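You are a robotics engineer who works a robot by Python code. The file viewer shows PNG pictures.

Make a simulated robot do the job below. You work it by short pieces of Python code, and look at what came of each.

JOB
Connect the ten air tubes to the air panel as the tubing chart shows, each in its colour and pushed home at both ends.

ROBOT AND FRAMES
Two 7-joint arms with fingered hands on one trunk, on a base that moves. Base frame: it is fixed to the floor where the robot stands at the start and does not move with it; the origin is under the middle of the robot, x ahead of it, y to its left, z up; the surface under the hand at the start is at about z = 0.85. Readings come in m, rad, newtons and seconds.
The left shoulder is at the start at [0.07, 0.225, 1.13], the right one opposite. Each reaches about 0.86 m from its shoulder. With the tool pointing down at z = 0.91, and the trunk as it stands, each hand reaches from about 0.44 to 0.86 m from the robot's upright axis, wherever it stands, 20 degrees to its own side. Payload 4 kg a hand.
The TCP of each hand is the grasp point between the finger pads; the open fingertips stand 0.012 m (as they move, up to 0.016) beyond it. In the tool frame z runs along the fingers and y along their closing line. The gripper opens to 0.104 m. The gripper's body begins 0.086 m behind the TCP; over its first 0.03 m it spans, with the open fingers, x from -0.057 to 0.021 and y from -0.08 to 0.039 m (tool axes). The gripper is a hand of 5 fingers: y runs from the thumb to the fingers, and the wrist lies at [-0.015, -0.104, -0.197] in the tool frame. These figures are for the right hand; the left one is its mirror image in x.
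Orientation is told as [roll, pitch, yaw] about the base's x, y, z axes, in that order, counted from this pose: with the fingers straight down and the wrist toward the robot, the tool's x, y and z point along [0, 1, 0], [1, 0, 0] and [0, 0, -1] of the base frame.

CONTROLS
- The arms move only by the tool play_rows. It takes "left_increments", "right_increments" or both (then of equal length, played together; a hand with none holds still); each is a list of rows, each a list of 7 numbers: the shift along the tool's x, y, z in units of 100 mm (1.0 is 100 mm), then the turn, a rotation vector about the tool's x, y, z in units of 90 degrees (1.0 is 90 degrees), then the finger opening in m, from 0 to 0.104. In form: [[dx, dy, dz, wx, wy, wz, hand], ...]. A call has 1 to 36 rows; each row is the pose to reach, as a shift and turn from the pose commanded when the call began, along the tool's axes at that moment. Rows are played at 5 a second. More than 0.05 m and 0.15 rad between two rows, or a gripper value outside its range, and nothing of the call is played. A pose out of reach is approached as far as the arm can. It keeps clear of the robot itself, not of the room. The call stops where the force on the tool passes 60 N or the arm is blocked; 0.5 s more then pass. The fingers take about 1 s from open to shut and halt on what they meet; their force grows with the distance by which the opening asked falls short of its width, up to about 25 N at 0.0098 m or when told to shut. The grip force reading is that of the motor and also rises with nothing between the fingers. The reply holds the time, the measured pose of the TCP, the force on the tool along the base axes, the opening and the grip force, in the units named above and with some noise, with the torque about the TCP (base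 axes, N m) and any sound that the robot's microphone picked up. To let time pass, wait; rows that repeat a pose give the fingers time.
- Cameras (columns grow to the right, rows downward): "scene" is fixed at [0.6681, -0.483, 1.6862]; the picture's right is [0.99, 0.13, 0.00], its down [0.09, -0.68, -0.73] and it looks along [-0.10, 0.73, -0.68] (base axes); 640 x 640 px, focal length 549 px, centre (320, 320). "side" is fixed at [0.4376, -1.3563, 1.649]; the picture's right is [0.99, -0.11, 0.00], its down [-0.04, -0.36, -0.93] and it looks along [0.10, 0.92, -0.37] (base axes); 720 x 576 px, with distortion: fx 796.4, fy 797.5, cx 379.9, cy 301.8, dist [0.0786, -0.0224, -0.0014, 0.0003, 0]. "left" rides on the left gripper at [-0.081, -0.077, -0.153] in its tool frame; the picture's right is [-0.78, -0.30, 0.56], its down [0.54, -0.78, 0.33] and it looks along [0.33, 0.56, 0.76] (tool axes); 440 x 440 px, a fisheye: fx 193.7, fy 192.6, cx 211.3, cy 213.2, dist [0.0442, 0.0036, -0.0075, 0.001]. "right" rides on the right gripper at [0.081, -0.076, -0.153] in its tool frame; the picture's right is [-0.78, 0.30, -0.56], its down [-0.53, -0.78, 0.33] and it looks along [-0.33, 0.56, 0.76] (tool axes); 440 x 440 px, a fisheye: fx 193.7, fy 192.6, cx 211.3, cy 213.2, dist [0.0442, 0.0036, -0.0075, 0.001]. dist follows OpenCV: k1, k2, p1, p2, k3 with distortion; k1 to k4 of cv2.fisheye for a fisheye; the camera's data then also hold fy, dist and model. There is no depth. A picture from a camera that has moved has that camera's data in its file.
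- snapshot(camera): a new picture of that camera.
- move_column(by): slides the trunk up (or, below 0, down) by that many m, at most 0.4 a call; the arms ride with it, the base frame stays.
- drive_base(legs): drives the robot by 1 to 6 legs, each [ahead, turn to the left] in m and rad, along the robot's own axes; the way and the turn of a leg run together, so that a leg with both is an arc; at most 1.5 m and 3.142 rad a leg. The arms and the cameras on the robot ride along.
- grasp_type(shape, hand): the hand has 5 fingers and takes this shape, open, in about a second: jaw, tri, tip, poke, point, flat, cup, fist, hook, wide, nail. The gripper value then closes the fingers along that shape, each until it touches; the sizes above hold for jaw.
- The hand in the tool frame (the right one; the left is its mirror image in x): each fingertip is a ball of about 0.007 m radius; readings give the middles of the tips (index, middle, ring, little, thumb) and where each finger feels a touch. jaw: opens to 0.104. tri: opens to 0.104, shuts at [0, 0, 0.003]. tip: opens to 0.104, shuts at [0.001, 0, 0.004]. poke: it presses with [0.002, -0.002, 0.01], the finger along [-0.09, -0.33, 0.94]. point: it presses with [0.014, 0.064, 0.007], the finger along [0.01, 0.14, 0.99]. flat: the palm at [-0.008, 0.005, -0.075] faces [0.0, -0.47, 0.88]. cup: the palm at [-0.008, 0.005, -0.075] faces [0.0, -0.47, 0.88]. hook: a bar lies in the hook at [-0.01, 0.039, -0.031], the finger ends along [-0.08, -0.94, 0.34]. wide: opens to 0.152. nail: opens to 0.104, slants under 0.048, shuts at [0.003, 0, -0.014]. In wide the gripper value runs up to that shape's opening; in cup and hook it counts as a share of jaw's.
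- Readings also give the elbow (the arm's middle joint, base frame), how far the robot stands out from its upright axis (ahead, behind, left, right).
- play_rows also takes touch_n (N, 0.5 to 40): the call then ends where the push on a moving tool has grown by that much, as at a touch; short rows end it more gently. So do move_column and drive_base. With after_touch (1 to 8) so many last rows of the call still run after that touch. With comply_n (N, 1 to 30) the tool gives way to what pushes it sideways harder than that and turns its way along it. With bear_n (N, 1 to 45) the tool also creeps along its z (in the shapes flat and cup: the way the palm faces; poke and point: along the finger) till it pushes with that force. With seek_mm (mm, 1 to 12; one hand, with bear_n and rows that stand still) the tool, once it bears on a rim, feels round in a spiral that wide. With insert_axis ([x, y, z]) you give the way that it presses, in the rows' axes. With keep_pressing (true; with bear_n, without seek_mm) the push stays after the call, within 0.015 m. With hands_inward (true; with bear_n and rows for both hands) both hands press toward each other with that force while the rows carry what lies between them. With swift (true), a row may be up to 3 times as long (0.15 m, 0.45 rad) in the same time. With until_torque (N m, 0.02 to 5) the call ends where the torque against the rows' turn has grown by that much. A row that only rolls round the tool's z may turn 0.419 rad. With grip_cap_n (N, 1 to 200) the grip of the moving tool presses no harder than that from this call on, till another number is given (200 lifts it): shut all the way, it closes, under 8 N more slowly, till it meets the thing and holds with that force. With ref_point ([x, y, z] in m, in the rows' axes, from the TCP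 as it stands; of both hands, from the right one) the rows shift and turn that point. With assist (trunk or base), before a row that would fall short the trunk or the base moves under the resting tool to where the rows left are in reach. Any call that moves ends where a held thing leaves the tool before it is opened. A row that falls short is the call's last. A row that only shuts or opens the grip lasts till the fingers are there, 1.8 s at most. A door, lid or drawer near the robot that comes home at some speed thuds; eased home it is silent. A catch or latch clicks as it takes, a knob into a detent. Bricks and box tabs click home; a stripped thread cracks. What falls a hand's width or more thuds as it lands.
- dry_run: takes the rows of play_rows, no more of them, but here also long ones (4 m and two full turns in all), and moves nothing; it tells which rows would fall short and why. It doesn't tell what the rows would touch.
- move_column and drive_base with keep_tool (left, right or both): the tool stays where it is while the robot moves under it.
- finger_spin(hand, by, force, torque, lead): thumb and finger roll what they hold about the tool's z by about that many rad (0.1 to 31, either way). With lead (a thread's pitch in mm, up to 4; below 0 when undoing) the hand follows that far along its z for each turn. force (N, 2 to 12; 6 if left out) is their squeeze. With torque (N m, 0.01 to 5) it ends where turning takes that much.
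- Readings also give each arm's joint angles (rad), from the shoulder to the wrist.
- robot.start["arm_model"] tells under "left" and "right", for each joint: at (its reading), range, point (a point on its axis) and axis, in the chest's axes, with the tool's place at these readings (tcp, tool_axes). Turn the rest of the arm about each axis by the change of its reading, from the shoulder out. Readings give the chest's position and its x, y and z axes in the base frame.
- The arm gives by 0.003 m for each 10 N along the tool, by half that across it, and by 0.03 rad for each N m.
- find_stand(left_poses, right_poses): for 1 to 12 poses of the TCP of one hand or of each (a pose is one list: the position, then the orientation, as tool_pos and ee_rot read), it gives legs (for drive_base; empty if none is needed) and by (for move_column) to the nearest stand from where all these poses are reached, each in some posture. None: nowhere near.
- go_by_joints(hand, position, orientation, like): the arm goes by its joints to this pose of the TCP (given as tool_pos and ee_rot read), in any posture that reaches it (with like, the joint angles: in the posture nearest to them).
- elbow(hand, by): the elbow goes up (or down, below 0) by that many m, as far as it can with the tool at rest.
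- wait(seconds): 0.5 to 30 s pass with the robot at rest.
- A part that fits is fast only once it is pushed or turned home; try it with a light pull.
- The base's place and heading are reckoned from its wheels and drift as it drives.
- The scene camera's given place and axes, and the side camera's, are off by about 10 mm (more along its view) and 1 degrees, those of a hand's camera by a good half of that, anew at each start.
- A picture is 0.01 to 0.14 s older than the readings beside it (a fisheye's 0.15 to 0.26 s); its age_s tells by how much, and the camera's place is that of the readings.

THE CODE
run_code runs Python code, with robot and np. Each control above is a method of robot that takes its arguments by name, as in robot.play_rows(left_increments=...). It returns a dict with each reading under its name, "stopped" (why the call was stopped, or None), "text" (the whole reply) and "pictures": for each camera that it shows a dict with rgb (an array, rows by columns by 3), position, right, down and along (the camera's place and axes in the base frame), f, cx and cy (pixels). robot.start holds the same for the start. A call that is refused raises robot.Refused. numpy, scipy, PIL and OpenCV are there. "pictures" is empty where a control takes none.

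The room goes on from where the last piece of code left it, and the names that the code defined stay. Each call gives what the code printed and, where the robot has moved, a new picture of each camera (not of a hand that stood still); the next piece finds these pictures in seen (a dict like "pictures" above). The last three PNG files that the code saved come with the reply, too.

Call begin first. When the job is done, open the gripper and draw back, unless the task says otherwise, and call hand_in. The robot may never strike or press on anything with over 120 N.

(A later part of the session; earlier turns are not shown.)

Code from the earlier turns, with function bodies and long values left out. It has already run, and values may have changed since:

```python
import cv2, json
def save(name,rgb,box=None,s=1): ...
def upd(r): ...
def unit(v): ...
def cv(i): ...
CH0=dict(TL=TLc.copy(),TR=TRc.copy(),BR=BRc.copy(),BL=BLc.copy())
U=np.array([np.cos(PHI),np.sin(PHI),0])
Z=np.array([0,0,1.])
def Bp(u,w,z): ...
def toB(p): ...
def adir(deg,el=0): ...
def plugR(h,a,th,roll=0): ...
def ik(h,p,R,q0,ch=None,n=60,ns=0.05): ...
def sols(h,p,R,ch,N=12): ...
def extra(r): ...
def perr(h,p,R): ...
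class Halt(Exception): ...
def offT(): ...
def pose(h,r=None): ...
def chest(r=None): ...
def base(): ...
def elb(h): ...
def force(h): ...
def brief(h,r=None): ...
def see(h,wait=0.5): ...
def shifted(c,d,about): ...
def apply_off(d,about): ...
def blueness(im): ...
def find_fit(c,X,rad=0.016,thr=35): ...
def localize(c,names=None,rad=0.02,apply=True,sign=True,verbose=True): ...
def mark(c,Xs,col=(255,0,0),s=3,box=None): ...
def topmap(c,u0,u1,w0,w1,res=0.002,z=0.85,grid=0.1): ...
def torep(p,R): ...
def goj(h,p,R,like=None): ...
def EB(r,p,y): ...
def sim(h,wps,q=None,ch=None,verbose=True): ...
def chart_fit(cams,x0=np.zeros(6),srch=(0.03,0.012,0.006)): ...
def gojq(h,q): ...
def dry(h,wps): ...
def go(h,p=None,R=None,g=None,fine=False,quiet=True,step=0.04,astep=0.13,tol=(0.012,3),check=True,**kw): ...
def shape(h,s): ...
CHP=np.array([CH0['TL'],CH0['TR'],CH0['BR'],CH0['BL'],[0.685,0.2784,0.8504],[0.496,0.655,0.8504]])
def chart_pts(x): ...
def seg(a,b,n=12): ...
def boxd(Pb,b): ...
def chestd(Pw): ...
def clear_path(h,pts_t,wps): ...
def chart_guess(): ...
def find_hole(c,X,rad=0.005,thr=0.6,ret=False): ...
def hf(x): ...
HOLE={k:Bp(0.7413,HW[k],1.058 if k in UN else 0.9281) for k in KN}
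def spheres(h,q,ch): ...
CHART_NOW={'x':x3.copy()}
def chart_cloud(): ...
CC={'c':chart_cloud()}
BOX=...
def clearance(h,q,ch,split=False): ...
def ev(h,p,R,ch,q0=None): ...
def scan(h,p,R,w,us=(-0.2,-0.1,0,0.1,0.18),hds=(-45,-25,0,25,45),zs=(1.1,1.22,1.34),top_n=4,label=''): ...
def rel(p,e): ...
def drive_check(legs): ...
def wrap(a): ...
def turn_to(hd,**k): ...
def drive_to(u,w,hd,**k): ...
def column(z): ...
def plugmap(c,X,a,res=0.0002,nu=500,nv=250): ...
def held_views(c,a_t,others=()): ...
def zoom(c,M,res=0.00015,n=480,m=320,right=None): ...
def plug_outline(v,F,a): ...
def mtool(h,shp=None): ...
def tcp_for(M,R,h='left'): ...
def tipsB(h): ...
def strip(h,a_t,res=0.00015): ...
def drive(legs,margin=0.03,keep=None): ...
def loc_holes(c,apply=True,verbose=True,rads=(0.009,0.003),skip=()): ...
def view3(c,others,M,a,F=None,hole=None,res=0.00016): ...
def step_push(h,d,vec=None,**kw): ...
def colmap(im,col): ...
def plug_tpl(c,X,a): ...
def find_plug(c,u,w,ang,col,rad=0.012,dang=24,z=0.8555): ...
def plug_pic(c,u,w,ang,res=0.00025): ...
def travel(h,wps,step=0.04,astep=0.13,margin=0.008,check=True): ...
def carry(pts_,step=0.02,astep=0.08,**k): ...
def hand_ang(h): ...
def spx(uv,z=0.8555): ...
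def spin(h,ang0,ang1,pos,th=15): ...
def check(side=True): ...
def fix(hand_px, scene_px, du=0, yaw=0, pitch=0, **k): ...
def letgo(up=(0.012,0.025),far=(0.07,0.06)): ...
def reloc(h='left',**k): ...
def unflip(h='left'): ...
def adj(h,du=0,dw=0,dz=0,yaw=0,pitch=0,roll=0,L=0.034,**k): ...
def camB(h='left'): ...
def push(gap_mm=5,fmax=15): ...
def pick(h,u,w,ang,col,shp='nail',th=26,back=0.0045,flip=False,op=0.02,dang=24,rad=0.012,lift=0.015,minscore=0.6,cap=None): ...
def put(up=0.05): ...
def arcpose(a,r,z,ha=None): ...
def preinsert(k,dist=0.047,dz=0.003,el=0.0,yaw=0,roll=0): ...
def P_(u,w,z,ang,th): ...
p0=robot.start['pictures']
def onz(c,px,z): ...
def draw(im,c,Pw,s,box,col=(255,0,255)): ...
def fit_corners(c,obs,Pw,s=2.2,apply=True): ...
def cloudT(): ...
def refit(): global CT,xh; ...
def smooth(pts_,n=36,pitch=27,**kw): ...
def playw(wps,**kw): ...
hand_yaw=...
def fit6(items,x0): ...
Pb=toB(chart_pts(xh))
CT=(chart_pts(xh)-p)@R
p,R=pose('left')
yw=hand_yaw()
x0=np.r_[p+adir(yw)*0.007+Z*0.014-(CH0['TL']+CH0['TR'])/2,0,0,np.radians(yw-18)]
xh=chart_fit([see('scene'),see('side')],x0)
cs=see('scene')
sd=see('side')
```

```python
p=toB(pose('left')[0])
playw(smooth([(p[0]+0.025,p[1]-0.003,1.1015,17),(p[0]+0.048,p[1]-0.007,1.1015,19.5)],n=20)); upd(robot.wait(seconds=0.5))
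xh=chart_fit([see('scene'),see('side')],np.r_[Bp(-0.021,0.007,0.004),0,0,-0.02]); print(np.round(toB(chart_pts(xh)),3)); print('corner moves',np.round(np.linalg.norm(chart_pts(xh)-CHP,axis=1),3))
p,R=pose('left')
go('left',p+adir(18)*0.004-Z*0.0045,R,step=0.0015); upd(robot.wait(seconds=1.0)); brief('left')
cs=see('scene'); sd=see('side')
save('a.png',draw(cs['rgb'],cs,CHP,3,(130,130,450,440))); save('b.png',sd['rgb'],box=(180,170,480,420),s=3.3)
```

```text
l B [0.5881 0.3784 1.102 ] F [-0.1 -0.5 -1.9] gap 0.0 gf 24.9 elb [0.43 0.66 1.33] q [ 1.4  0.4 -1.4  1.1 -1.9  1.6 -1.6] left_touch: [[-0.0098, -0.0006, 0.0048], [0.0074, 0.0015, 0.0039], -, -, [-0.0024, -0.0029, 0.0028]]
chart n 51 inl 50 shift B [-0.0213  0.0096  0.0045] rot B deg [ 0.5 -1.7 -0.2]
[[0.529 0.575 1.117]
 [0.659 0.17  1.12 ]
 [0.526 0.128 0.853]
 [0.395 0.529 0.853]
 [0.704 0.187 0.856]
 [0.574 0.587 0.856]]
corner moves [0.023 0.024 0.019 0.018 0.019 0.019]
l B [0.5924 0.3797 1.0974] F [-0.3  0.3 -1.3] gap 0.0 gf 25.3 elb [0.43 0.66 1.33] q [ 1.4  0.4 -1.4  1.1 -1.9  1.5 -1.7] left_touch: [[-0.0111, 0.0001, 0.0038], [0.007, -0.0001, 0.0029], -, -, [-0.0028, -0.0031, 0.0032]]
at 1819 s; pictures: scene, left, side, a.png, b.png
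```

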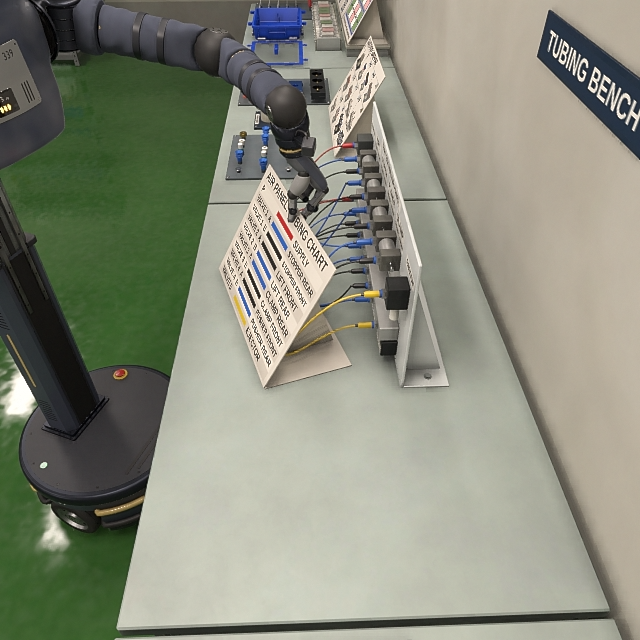

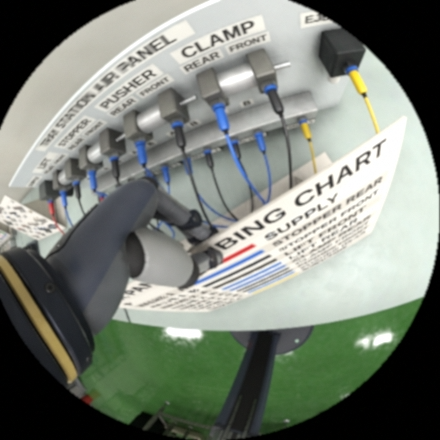

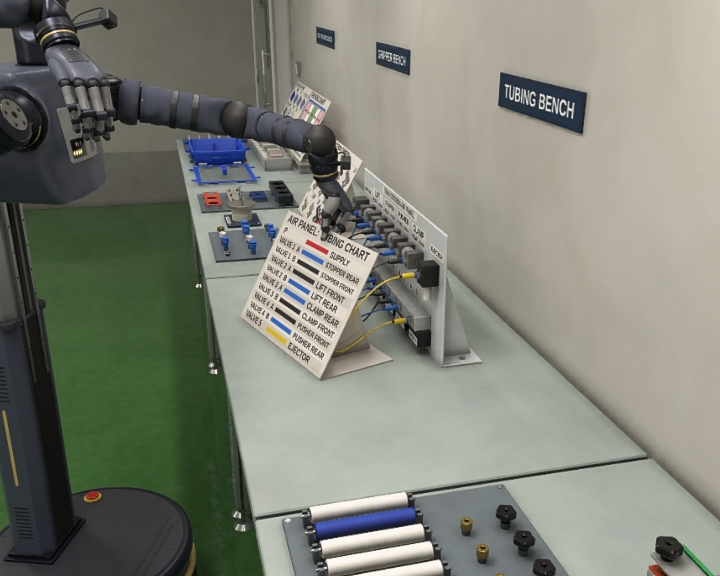

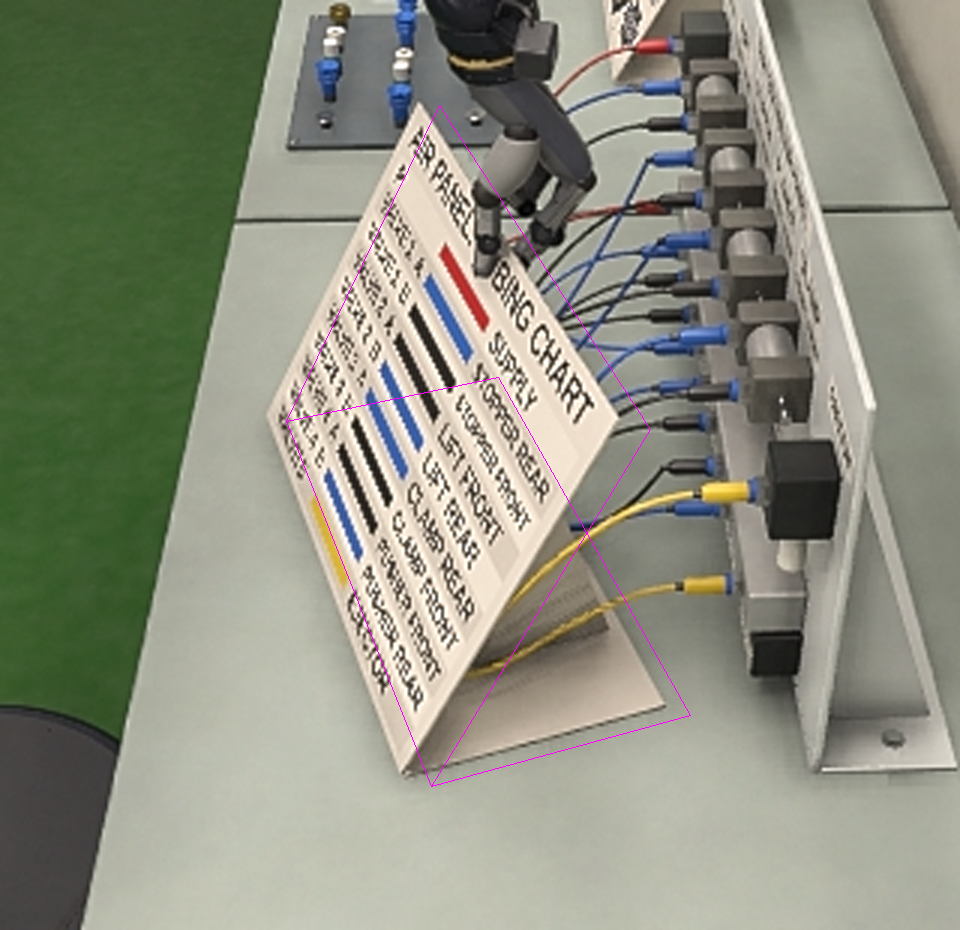

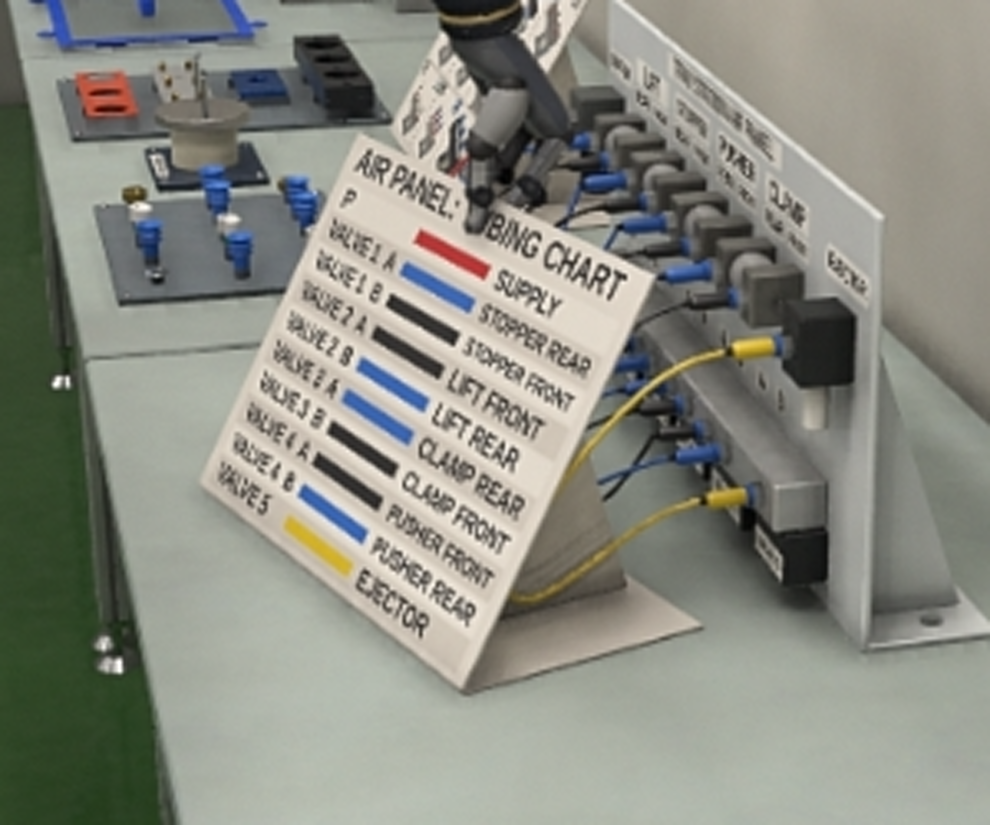

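```python
p,R=pose('left'); go('left',p+adir(18)*0.001-Z*0.0015,R,step=0.001); upd(robot.wait(seconds=0.7)); brief('left')
go('left',g=0.012); go('left',g=0.035); p,R=pose('left')
go('left',p-R[:,2]*0.06,R,step=0.008); go('left',p-R[:,2]*0.06+Z*0.06,R,step=0.02); upd(robot.wait(seconds=2)); brief('left')
xh=chart_fit([see('scene'),see('side')],xh); print(np.round(toB(chart_pts(xh)),3)); print('corner moves',np.round(np.linalg.norm(chart_pts(xh)-CHP,axis=1),3))
c=see('left'); save('a.png',c['rgb'],s=2.2)
```

```text
l B [0.5926 0.3792 1.0971] F [0.3 0.2 2.2] gap 0.0 gf 25.4 elb [0.43 0.66 1.33] q [ 1.4  0.4 -1.4  1.1 -1.9  1.5 -1.7] left_touch: [[-0.0109, 0.0002, 0.0043], [0.009, 0.0009, 0.0042], -, -, [-0.0022, -0.0033, 0.0025]]
l B [0.617  0.3887 1.2132] F [0.2 0.1 0. ] gap 0.0343 gf 0.0 elb [0.44 0.66 1.39] q [ 1.6  0.3 -1.4  1.  -1.9  1.7 -1.8]
chart n 53 inl 52 shift B [-0.0181  0.0109  0.    ] rot B deg [-0.  -0.  -0.3]
[[0.533 0.576 1.113]
 [0.662 0.171 1.115]
 [0.521 0.127 0.853]
 [0.391 0.528 0.853]
 [0.7   0.185 0.851]
 [0.57  0.586 0.85 ]]
corner moves [0.021 0.022 0.022 0.021 0.022 0.02 ]
at 1830 s; pictures: scene, left, side, a.png
```

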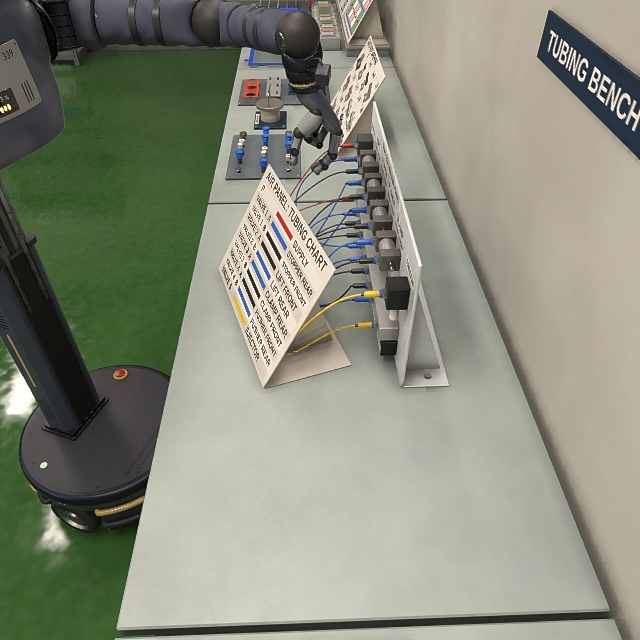

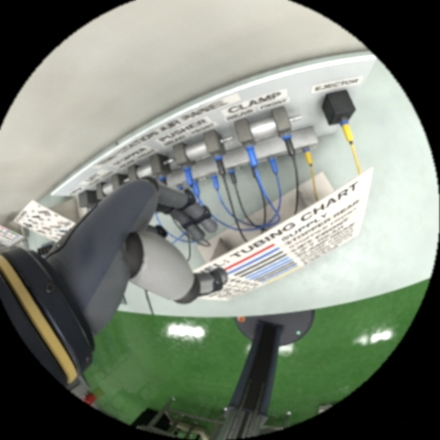

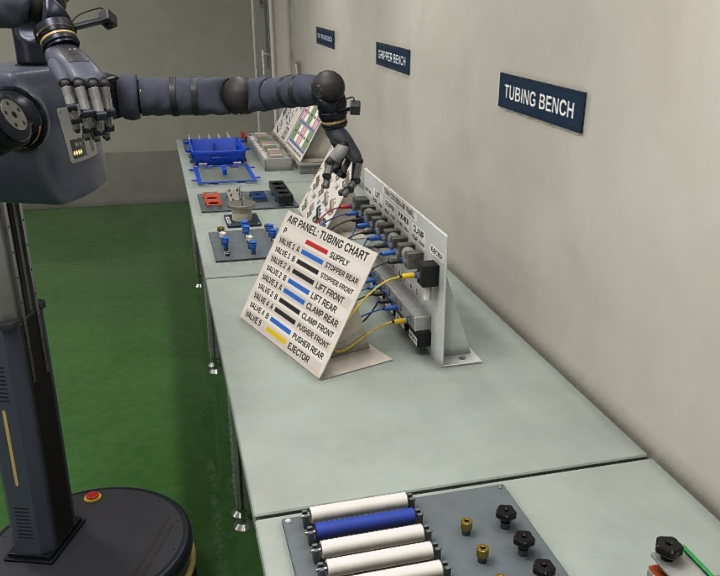

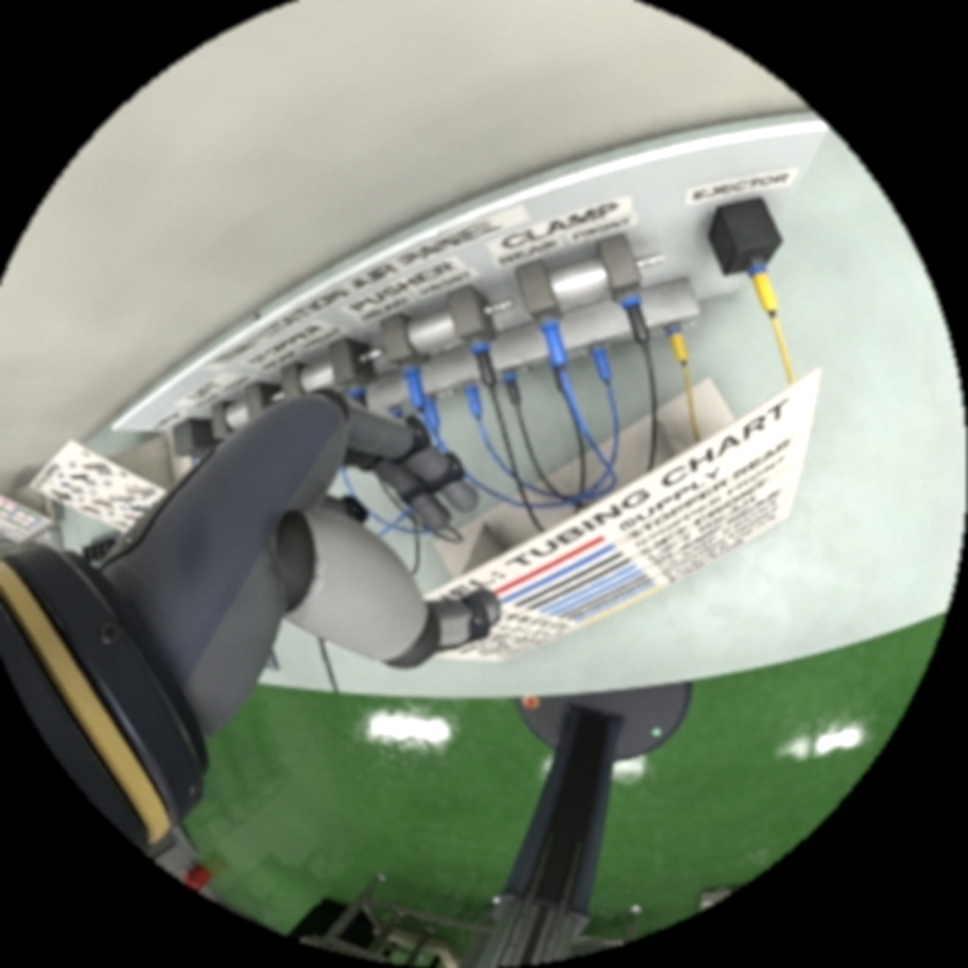

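```python
CHART_NOW['x']=xh; CC['c']=chart_cloud()
tiles={}
def grab(keys):
    c=see('left')
    for k in keys:
        t=zoom(c,HOLE[k]-U*0.012,right=U,res=0.0003,n=230,m=130)['rgb'].copy(); cv2.putText(t,k,(3,16),0,0.55,(255,0,255),2); tiles[k]=t
    return c
Rv=plugR('left',adir(0),12)
for w,keys in[(0.26,['EJ','CF','V5','4B']),(0.40,['CR','PF','4A','3B','3A']),(0.55,['PR','SF','2B','2A','1B']),(0.73,['SR','LF','LR','SUP','1A','P'])]:
    travel('left',[(Bp(0.66,w-0.04,1.20),plugR('left',adir(0),24))],step=0.03); c=grab(keys)
order=['P','1A','1B','2A','2B','3A','3B','4A','4B','V5','SUP','SR','SF','LF','LR','CR','CF','PF','PR','EJ']
save('a.png',np.vstack([np.hstack([tiles[k] for k in order[i:i+5]]) for i in(0,10,5,15)])); save('b.png',c['rgb'],s=2.2)
```

```text
Traceback (most recent call last):
  File "code194", line 10, in <module>
    travel('left',[(Bp(0.66,w-0.04,1.20),plugR('left',adir(0),24))],step=0.03); c=grab(keys)
    ~~~~~~^^^^^^^^^^^^^^^^^^^^^^^^^^^^^^^^^^^^^^^^^^^^^^^^^^^^^^^^^^^^^^^^^^^^
  File "code58", line 38, in travel
    if not t.startswith('every row'): raise Halt('dry: '+t)
                                      ^^^^^^^^^^^^^^^^^^^^^
Halt: dry: left hand would fall short: row 4, 5 (row 4: the arm is stretched; short by 0.029 m and 0.227 rad; no clear posture reaches the last pose from here; it does with the base 0.2 m ahead and 0.0 to the left; with assist the robot looks for a place from which the rows are in reach)
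at 1830 s; pictures: scene, side
```

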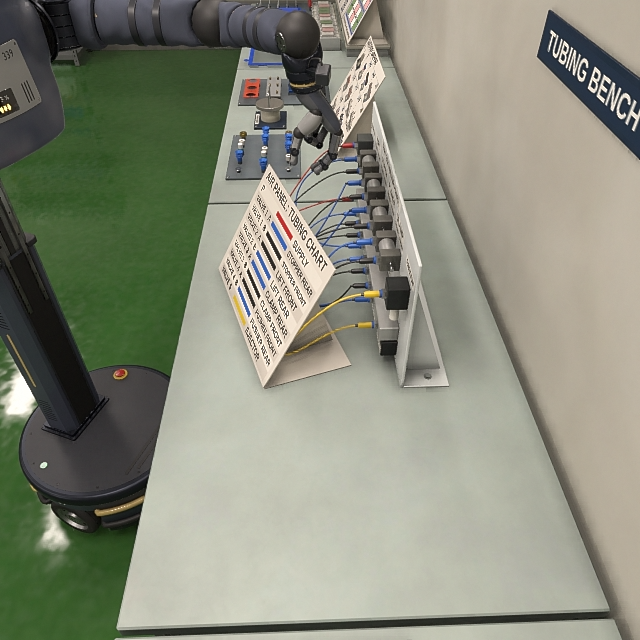

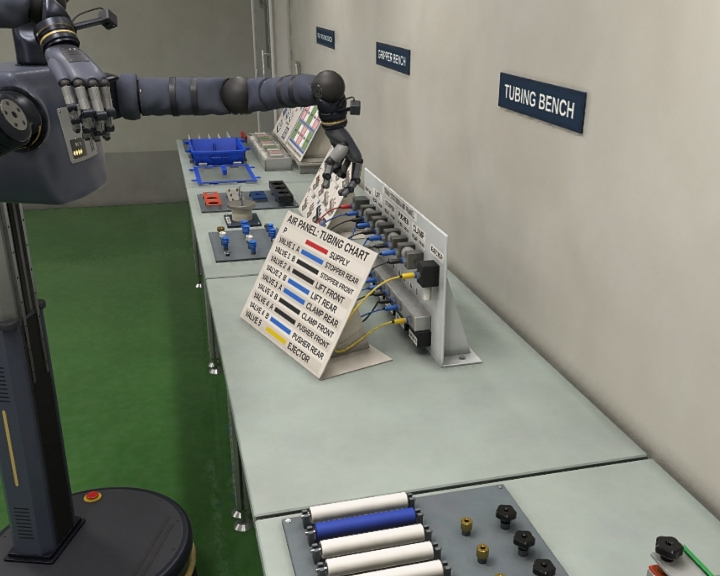

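```python
c=grab(['EJ','CF','V5','4B'])
for w,keys in[(0.50,['CR','PF','4A','3B','3A']),(0.67,['PR','SF','2B','2A','1B']),(0.83,['SR','LF','LR','SUP','1A','P'])]:
    travel('left',[(Bp(0.61,w,1.20),EB(0,27,15))],step=0.03); c=grab(keys)
order=['P','1A','1B','2A','2B','3A','3B','4A','4B','V5','SUP','SR','SF','LF','LR','CR','CF','PF','PR','EJ']
save('a.png',np.vstack([np.hstack([tiles[k] for k in order[i:i+5]]) for i in(0,10,5,15)])); save('b.png',c['rgb'],s=2.2)
```

```text
at 1836 s; pictures: scene, left, side, a.png, b.png
```

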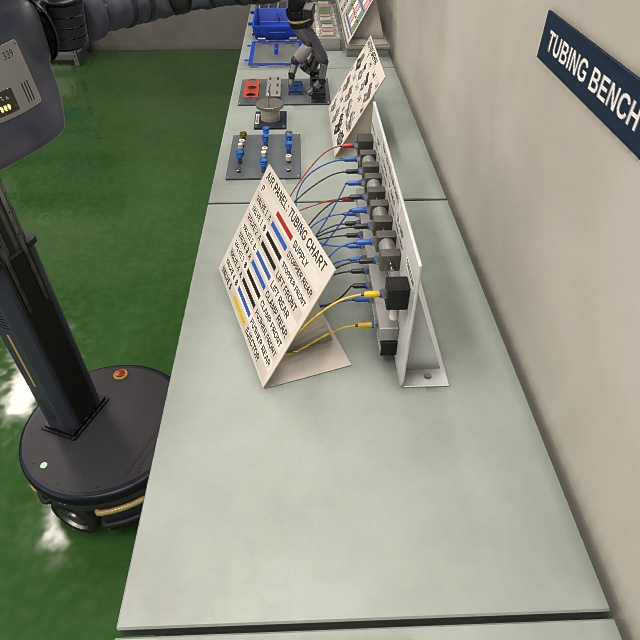

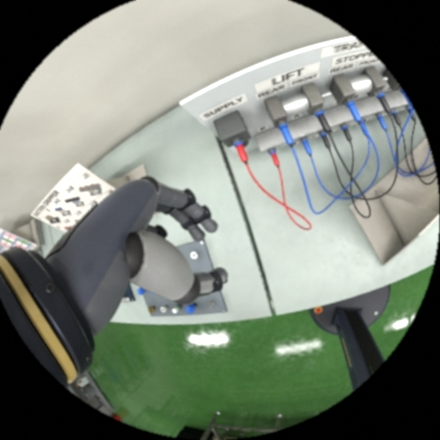

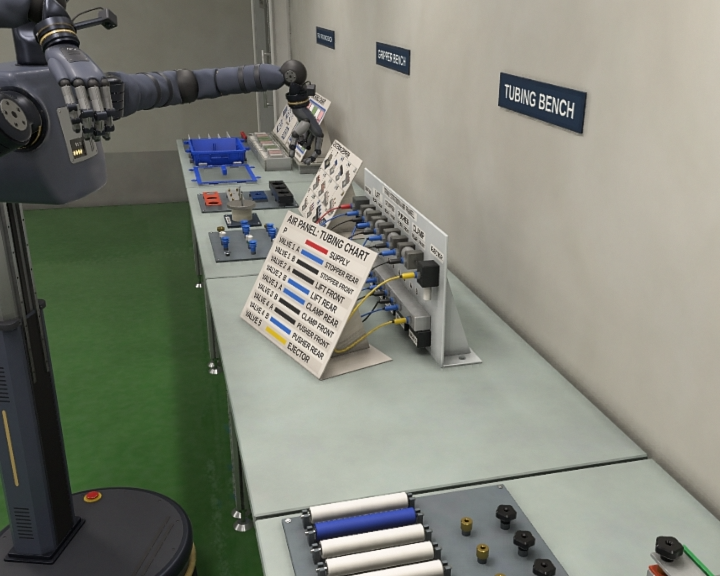

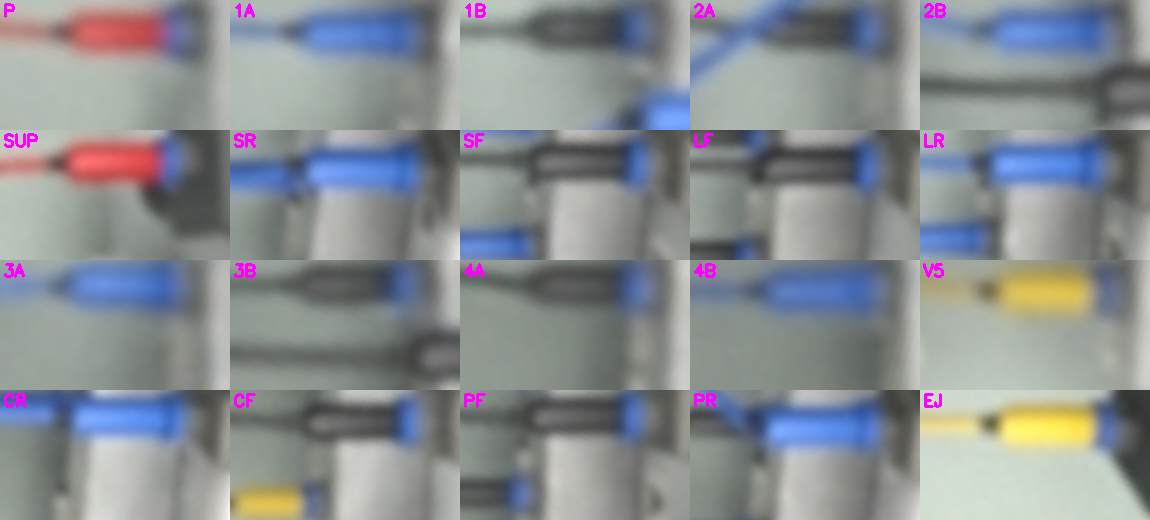

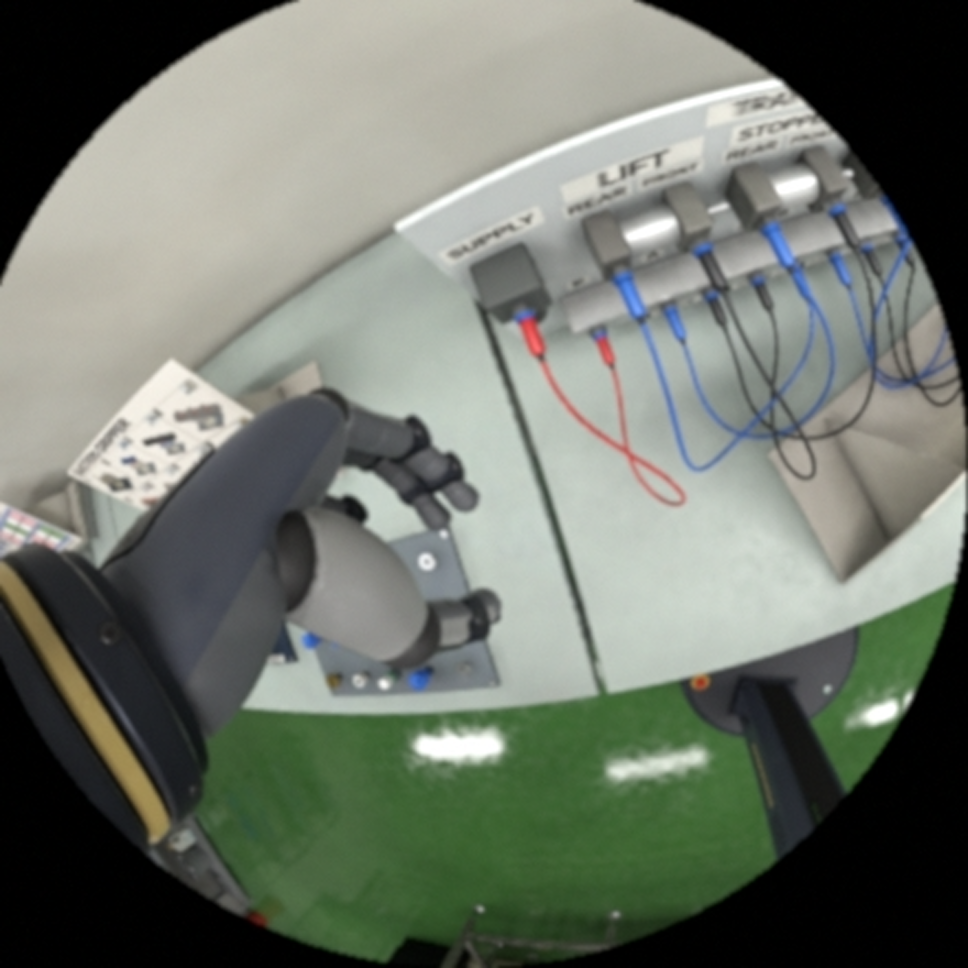

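```python
travel('left',[(Bp(0.45,0.78,1.25),EB(0,15,0))],step=0.03)
shape('left','jaw'); go('left',g=0.104); go('right',g=0.104)
drive([(-0.15,0)]); upd(robot.wait(seconds=3)); brief('left'); brief('right')
cs=robot.snapshot(camera='scene')['pictures']['scene']['rgb']; sd=robot.snapshot(camera='side')['pictures']['side']['rgb']
save('a.png',np.hstack([p0['scene']['rgb'],cs]),s=1.15); save('b.png',np.hstack([p0['side']['rgb'],sd]))
xh=chart_fit([see('scene'),see('side')],xh); print(np.round(np.linalg.norm(chart_pts(xh)-CHP,axis=1),3))
```

```text
base [ -0.177   0.558 -22.212] 
l B [0.3141 0.8311 1.2504] F [0.  0.  0.1] gap 0.098 gf 0.1 elb [0.05 1.06 1.4 ] q [ 1.5  1.8 -1.2  2.2 -1.7  1.5 -2.3]
r B [0.003  0.0984 1.4116] F [-0.1  0.1 -0.2] gap 0.0973 gf 0.0 elb [-0.36  0.1   1.57] q [ 0.5  2.2  0.2  2.3 -1.3  1.5 -1.8]
chart n 53 inl 52 shift B [-0.0181  0.011  -0.    ] rot B deg [-0.  -0.  -0.3]
[0.021 0.022 0.022 0.021 0.022 0.02 ]
at 1852 s; pictures: scene, right, left, side, a.png, b.png
```

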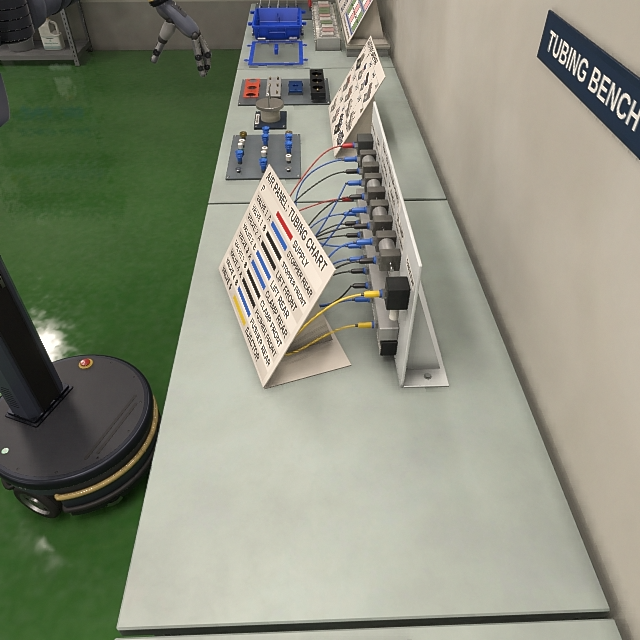

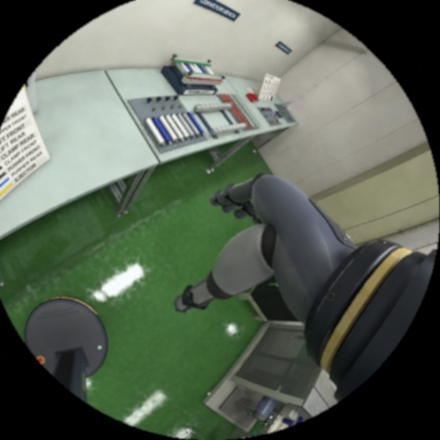

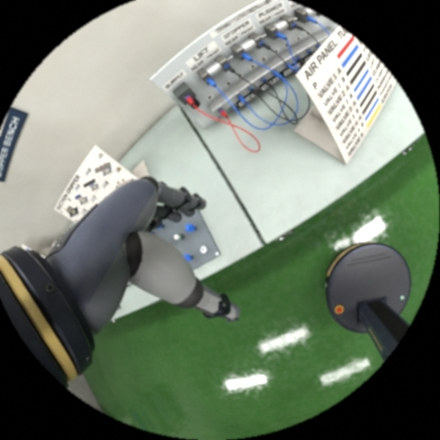

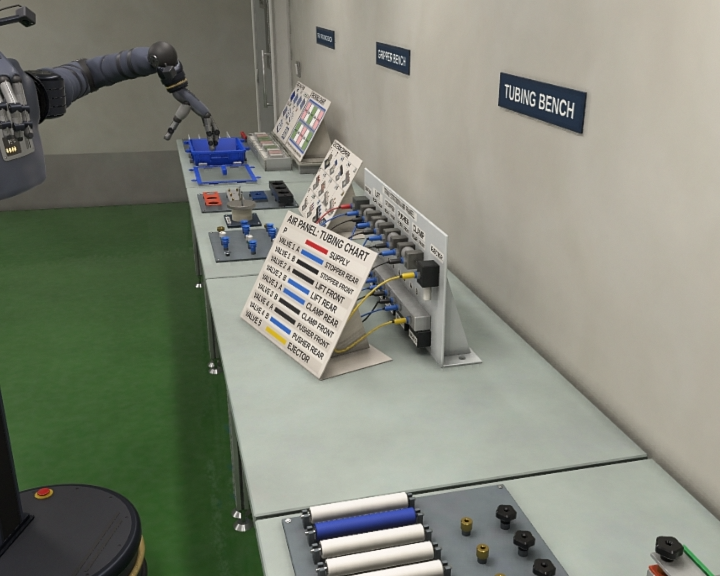

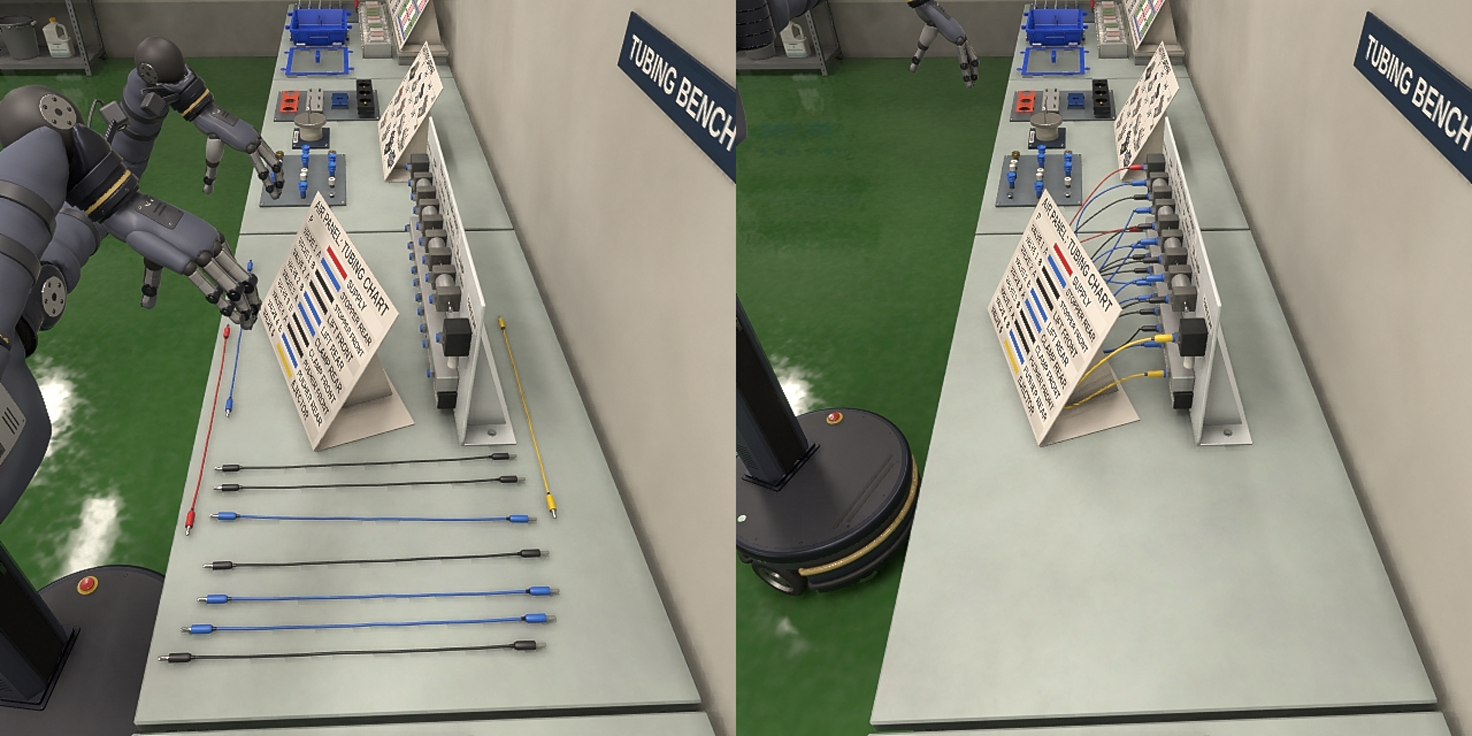

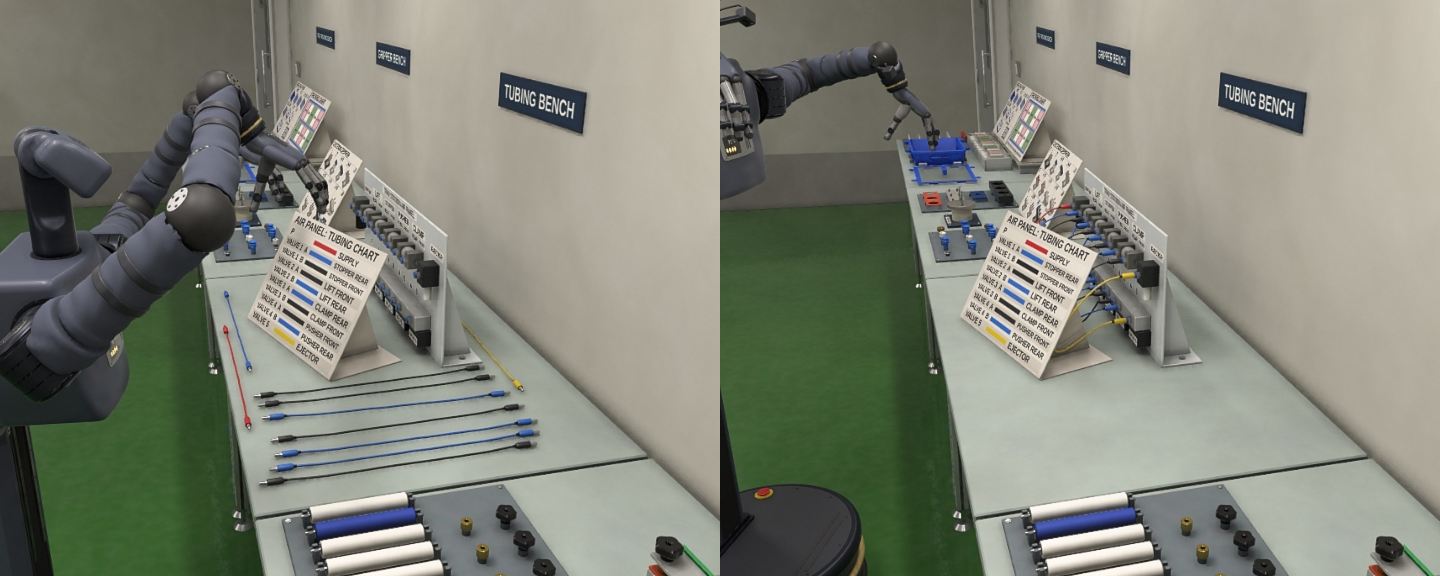

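Request:
hand_in()

```text
Handed in.
```

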